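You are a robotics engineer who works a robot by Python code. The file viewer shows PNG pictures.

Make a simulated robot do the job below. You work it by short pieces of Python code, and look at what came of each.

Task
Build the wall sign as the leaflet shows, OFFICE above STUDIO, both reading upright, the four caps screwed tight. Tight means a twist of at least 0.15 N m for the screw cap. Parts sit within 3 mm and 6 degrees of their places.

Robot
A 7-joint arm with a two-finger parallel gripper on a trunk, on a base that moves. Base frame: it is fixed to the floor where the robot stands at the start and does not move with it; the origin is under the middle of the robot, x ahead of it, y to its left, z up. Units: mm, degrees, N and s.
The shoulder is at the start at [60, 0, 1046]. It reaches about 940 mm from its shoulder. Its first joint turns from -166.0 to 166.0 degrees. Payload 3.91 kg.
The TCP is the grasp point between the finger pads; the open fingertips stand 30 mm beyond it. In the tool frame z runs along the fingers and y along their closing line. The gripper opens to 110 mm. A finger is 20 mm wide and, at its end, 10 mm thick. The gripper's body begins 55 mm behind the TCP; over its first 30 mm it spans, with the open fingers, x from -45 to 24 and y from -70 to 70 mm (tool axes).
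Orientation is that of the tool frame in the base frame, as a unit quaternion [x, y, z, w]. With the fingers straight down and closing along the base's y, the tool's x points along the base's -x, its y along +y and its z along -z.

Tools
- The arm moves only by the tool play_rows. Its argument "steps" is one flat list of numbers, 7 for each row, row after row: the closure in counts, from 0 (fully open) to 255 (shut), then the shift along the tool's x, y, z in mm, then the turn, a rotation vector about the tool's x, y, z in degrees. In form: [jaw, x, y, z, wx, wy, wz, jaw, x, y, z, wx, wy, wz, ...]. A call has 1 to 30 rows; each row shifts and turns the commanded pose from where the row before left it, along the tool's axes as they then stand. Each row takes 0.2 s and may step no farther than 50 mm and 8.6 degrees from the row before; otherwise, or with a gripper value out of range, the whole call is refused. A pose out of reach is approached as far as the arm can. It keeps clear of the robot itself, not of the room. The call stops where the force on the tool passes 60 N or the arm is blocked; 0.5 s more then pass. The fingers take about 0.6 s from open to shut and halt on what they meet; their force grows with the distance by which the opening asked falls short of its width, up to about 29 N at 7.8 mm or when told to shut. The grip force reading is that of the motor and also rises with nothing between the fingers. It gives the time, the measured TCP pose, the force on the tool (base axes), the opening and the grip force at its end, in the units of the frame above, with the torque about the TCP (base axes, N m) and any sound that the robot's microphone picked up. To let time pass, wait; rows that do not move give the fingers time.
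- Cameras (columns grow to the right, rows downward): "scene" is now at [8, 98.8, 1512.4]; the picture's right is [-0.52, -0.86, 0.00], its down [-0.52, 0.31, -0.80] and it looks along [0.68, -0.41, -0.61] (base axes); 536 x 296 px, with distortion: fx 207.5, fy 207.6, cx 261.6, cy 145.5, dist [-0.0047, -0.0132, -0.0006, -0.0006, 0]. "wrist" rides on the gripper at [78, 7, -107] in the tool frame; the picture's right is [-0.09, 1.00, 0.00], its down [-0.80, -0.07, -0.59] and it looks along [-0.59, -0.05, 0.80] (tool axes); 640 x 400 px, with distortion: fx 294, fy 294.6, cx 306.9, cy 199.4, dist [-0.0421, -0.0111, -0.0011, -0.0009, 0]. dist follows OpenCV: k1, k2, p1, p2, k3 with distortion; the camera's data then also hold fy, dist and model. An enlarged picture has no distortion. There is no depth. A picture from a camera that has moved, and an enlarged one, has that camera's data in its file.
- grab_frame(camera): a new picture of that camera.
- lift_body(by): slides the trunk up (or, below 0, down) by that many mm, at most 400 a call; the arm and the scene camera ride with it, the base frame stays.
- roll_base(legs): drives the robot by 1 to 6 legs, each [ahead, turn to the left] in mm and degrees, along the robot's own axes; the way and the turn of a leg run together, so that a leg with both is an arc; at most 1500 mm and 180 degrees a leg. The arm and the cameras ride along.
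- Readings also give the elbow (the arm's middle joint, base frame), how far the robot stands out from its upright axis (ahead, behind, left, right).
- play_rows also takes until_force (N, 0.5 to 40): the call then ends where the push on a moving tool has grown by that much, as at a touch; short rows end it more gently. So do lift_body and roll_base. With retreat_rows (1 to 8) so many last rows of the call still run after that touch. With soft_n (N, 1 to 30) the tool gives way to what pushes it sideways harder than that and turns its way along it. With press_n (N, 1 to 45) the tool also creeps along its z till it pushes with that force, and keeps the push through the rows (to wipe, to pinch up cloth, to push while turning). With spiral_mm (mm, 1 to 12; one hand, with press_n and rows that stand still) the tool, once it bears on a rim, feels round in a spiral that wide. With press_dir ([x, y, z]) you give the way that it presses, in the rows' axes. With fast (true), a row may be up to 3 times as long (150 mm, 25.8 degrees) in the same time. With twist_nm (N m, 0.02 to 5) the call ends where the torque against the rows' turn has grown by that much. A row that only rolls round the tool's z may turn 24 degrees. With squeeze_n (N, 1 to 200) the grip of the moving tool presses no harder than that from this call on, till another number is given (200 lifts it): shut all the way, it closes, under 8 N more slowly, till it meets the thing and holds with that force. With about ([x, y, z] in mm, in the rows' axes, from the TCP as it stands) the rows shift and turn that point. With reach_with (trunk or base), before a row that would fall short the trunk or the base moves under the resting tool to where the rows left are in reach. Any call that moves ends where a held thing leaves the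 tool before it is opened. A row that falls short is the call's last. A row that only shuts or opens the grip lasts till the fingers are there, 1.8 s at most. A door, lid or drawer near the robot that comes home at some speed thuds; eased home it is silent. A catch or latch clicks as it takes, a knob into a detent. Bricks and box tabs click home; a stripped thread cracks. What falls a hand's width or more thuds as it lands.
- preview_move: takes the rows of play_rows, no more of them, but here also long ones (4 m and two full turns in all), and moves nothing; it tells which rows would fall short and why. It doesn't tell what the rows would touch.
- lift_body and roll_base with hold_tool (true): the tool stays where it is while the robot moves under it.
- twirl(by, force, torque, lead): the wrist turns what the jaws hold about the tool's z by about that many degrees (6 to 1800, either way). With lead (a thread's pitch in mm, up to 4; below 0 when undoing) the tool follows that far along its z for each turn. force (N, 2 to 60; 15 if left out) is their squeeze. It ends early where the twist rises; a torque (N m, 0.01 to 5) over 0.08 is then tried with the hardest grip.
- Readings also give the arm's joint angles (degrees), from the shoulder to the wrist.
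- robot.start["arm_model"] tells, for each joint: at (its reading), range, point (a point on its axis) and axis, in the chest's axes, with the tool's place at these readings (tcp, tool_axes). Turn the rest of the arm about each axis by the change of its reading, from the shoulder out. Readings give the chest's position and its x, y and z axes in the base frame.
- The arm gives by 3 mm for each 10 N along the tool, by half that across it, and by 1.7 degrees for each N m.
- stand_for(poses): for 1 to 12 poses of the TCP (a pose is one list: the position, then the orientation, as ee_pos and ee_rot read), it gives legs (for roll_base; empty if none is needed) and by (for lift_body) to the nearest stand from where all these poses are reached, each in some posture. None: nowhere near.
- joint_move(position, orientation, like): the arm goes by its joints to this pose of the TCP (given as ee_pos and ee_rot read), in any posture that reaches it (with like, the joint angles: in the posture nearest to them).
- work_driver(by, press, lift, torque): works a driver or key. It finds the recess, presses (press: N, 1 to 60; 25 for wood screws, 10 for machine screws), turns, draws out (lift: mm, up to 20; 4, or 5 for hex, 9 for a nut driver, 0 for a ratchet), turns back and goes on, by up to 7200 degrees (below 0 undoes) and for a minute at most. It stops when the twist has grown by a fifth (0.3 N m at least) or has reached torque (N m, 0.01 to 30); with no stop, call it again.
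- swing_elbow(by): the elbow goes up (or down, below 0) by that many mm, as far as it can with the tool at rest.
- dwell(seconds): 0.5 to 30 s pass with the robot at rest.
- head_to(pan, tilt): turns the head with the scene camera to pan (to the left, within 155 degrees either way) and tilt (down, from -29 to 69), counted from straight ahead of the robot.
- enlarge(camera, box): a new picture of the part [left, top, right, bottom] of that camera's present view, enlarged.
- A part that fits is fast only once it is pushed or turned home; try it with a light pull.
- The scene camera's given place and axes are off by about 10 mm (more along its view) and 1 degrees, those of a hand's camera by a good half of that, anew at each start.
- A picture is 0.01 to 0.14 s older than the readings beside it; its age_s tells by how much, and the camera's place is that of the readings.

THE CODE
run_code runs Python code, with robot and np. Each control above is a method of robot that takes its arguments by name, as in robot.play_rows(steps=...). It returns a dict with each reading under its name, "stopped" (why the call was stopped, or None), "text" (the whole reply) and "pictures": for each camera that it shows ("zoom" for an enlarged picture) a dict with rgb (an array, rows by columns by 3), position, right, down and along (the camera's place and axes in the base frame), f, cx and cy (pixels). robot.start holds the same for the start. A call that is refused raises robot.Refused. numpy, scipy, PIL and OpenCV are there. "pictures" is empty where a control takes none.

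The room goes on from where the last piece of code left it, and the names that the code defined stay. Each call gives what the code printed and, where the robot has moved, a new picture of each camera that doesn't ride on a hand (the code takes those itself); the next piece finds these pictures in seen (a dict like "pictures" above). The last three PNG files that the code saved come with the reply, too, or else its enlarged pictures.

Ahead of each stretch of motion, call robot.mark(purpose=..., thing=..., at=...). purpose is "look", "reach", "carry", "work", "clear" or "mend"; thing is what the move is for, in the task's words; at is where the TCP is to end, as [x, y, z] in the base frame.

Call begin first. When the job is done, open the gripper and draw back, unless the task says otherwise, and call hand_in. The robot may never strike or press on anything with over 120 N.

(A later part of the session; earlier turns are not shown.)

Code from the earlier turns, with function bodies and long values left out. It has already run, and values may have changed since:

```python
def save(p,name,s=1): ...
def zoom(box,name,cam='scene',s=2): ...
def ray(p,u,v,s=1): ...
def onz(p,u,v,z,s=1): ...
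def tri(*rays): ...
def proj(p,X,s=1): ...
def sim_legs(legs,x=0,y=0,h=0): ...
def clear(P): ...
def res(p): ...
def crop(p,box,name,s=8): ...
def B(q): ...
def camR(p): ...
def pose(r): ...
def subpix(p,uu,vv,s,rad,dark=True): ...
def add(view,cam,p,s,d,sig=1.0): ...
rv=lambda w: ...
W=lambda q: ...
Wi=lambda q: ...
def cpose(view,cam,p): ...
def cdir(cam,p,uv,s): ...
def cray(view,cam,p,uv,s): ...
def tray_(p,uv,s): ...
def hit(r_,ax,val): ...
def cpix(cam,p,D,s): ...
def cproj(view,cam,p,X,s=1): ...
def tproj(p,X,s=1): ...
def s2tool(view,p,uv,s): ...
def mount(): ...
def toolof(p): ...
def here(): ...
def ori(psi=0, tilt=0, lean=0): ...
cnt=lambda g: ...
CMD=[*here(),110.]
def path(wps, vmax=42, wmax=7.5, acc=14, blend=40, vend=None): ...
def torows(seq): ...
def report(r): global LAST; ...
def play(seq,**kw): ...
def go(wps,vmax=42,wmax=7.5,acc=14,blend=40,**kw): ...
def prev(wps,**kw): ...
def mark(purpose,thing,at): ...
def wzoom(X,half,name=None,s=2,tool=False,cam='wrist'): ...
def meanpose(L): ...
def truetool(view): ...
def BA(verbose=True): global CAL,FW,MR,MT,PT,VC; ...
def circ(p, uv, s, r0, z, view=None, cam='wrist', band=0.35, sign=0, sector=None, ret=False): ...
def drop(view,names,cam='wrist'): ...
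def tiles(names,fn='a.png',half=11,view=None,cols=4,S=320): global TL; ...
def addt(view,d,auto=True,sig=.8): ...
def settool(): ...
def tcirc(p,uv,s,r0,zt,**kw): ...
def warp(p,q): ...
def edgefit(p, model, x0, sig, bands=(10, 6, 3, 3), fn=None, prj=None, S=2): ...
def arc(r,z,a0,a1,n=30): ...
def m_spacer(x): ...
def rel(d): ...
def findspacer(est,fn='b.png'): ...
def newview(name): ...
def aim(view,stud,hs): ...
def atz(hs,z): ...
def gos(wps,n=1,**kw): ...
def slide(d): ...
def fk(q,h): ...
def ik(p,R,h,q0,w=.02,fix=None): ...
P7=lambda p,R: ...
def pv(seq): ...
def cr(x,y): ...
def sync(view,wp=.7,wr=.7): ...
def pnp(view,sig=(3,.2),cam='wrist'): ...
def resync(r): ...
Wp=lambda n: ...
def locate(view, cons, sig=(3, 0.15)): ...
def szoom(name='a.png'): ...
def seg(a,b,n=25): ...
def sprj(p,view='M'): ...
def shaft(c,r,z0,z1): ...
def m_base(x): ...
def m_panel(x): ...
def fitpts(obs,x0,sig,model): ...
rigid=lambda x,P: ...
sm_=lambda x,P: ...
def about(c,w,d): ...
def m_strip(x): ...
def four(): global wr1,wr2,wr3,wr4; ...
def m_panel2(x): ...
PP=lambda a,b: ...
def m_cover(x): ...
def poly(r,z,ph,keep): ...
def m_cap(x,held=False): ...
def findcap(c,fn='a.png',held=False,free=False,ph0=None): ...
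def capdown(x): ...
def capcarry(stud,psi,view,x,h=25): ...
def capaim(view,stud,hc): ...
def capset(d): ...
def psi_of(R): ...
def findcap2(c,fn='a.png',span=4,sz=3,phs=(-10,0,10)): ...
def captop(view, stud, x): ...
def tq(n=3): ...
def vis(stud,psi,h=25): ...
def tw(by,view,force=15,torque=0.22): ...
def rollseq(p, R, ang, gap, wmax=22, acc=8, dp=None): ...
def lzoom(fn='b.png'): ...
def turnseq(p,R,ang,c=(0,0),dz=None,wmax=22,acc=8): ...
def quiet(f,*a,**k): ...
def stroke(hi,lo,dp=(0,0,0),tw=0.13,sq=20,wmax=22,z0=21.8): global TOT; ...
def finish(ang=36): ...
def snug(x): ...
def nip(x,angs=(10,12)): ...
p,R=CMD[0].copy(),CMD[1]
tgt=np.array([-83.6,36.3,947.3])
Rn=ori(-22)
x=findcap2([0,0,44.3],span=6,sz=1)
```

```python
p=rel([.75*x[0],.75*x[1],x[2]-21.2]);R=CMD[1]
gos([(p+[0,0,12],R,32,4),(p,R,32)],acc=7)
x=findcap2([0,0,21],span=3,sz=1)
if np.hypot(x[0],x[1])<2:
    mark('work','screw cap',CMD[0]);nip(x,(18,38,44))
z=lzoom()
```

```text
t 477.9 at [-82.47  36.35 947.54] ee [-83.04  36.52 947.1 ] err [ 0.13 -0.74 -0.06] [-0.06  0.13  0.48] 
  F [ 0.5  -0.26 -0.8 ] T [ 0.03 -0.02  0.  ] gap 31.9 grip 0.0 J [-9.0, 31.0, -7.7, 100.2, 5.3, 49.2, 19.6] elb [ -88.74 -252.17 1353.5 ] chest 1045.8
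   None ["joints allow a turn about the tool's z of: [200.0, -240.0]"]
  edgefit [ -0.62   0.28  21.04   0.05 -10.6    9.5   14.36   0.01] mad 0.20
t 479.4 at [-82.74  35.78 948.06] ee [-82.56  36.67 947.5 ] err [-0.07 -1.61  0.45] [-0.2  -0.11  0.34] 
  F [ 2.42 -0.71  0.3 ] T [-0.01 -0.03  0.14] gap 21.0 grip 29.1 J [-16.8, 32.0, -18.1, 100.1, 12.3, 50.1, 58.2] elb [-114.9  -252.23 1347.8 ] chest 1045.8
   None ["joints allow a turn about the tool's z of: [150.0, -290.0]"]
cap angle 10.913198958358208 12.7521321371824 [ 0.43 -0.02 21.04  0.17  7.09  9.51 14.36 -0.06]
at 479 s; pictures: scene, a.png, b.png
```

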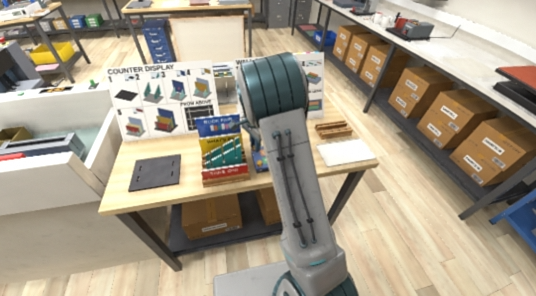

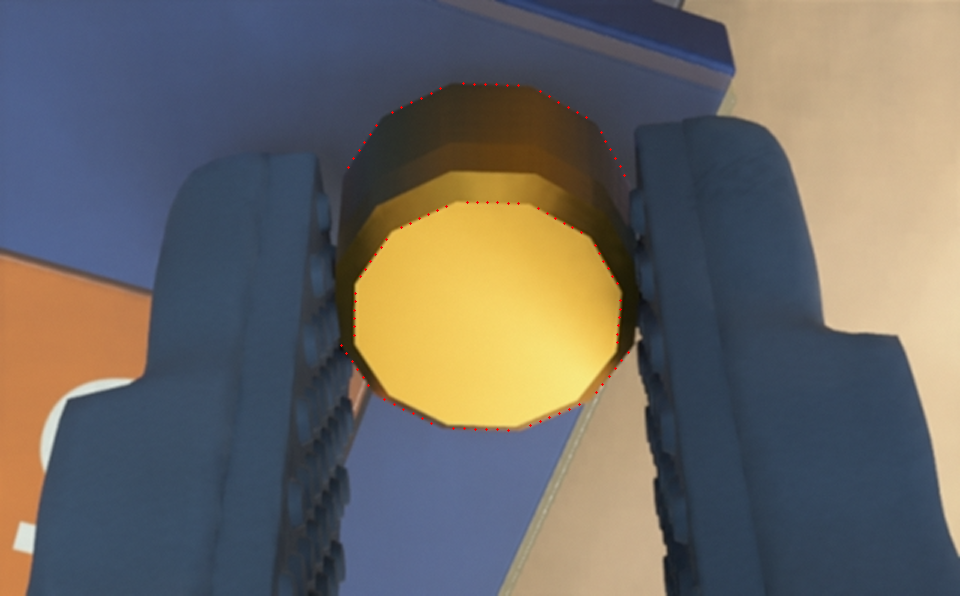

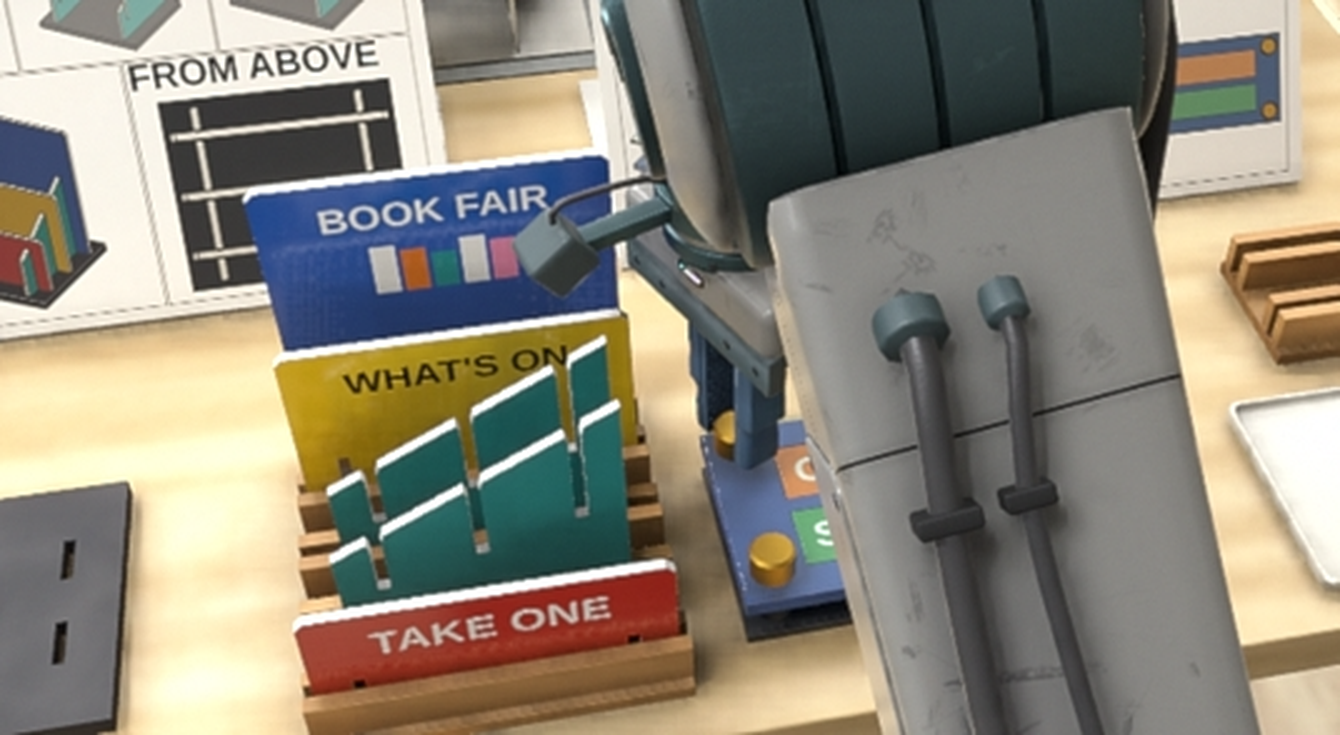

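```python
p,R=CMD[0].copy(),CMD[1];end=np.array([130,-50,1070.])
mark('clear','wall sign',end)
play([(p,R,32)])
gos([(p+[0,0,48],R,32,26),(end,ori(-20),110)],acc=11)
save(robot.grab_frame(camera='wrist')['pictures']['wrist'],'w.png',2);szoom('b.png')
z=robot.enlarge(camera='scene',box=[90,40,400,230])['pictures']['zoom'];save(z,'c.png',2.5)
```

```text
t 480.0 at [-83.77  37.76 946.96] ee [-83.35  36.85 947.3 ] err [-1.1   0.38 -0.64] [-0.1  -0.09  0.13] 
  F [0.55 0.59 0.2 ] T [-0.01 -0.03  0.  ] gap 32.2 grip 0.1 J [-16.9, 32.0, -18.2, 100.0, 12.3, 50.1, 58.4] elb [-115.78 -250.73 1348.2 ] chest 1045.8
   None ['mean force: [-0.28, 0.53, 0.44]', "joints allow a turn about the tool's z of: [150.0, -290.0]"]
t 482.9 at [ 129.64  -49.01 1070.52] ee [ 128.54  -49.26 1070.1 ] err [-0.36  0.99  0.52] [-0.16 -0.03  0.09] 
  F [-0.18  0.57  0.6 ] T [0.01 0.03 0.01] gap 108.2 grip 0.1 J [9.0, 16.7, -17.1, 100.9, 5.4, 63.4, -8.8] elb [ -28.29 -336.84 1399.6 ] chest 1045.8
   None ["joints allow a turn about the tool's z of: [230.0, -170.0]"]
at 483 s; pictures: scene, w.png, b.png, c.png
```

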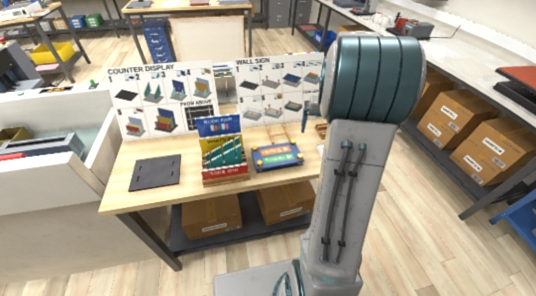

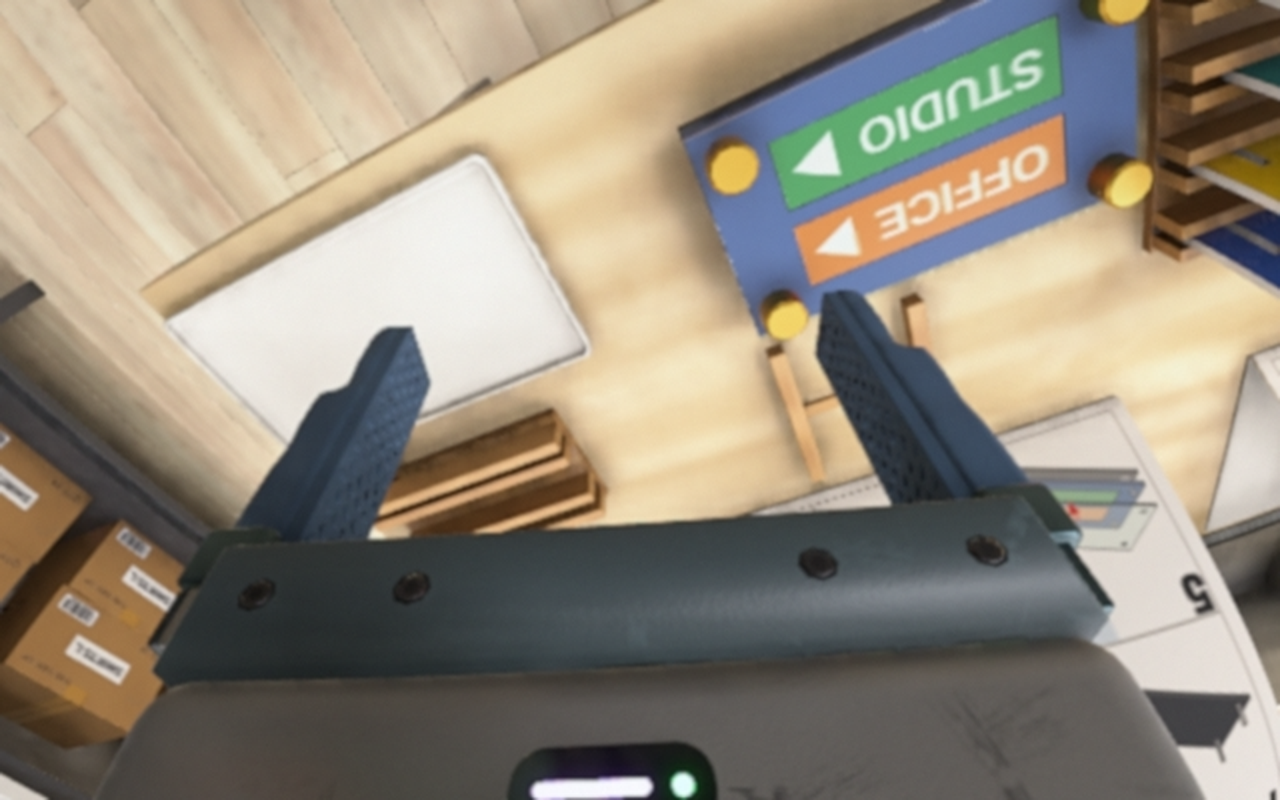

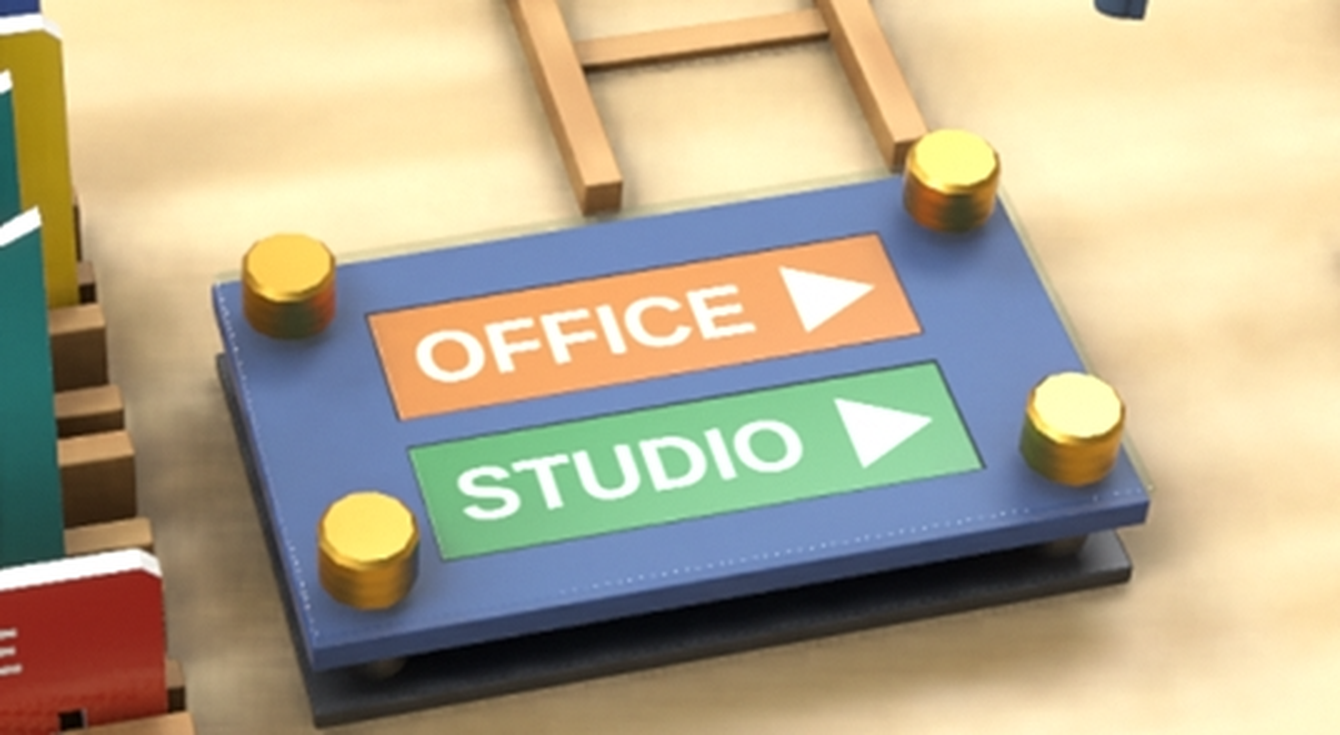

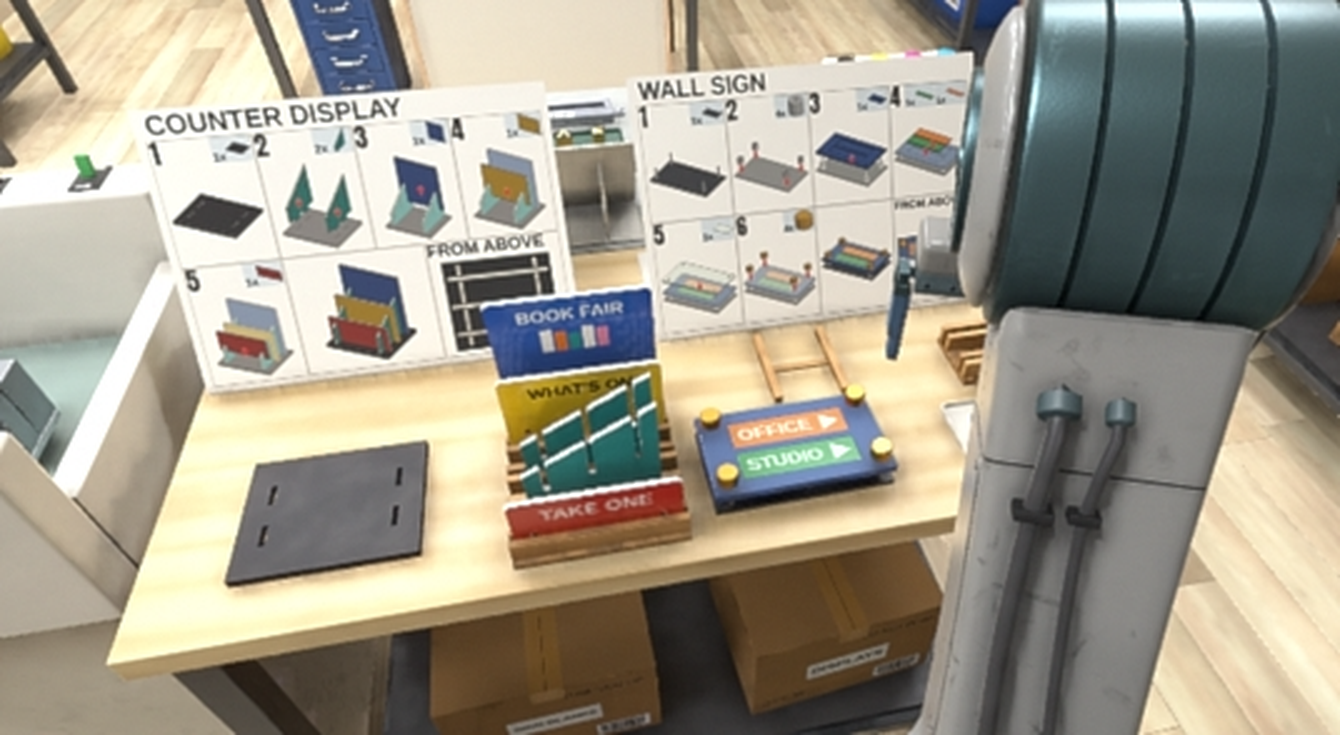

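Request:
hand_in()

```text
Handed in.
```

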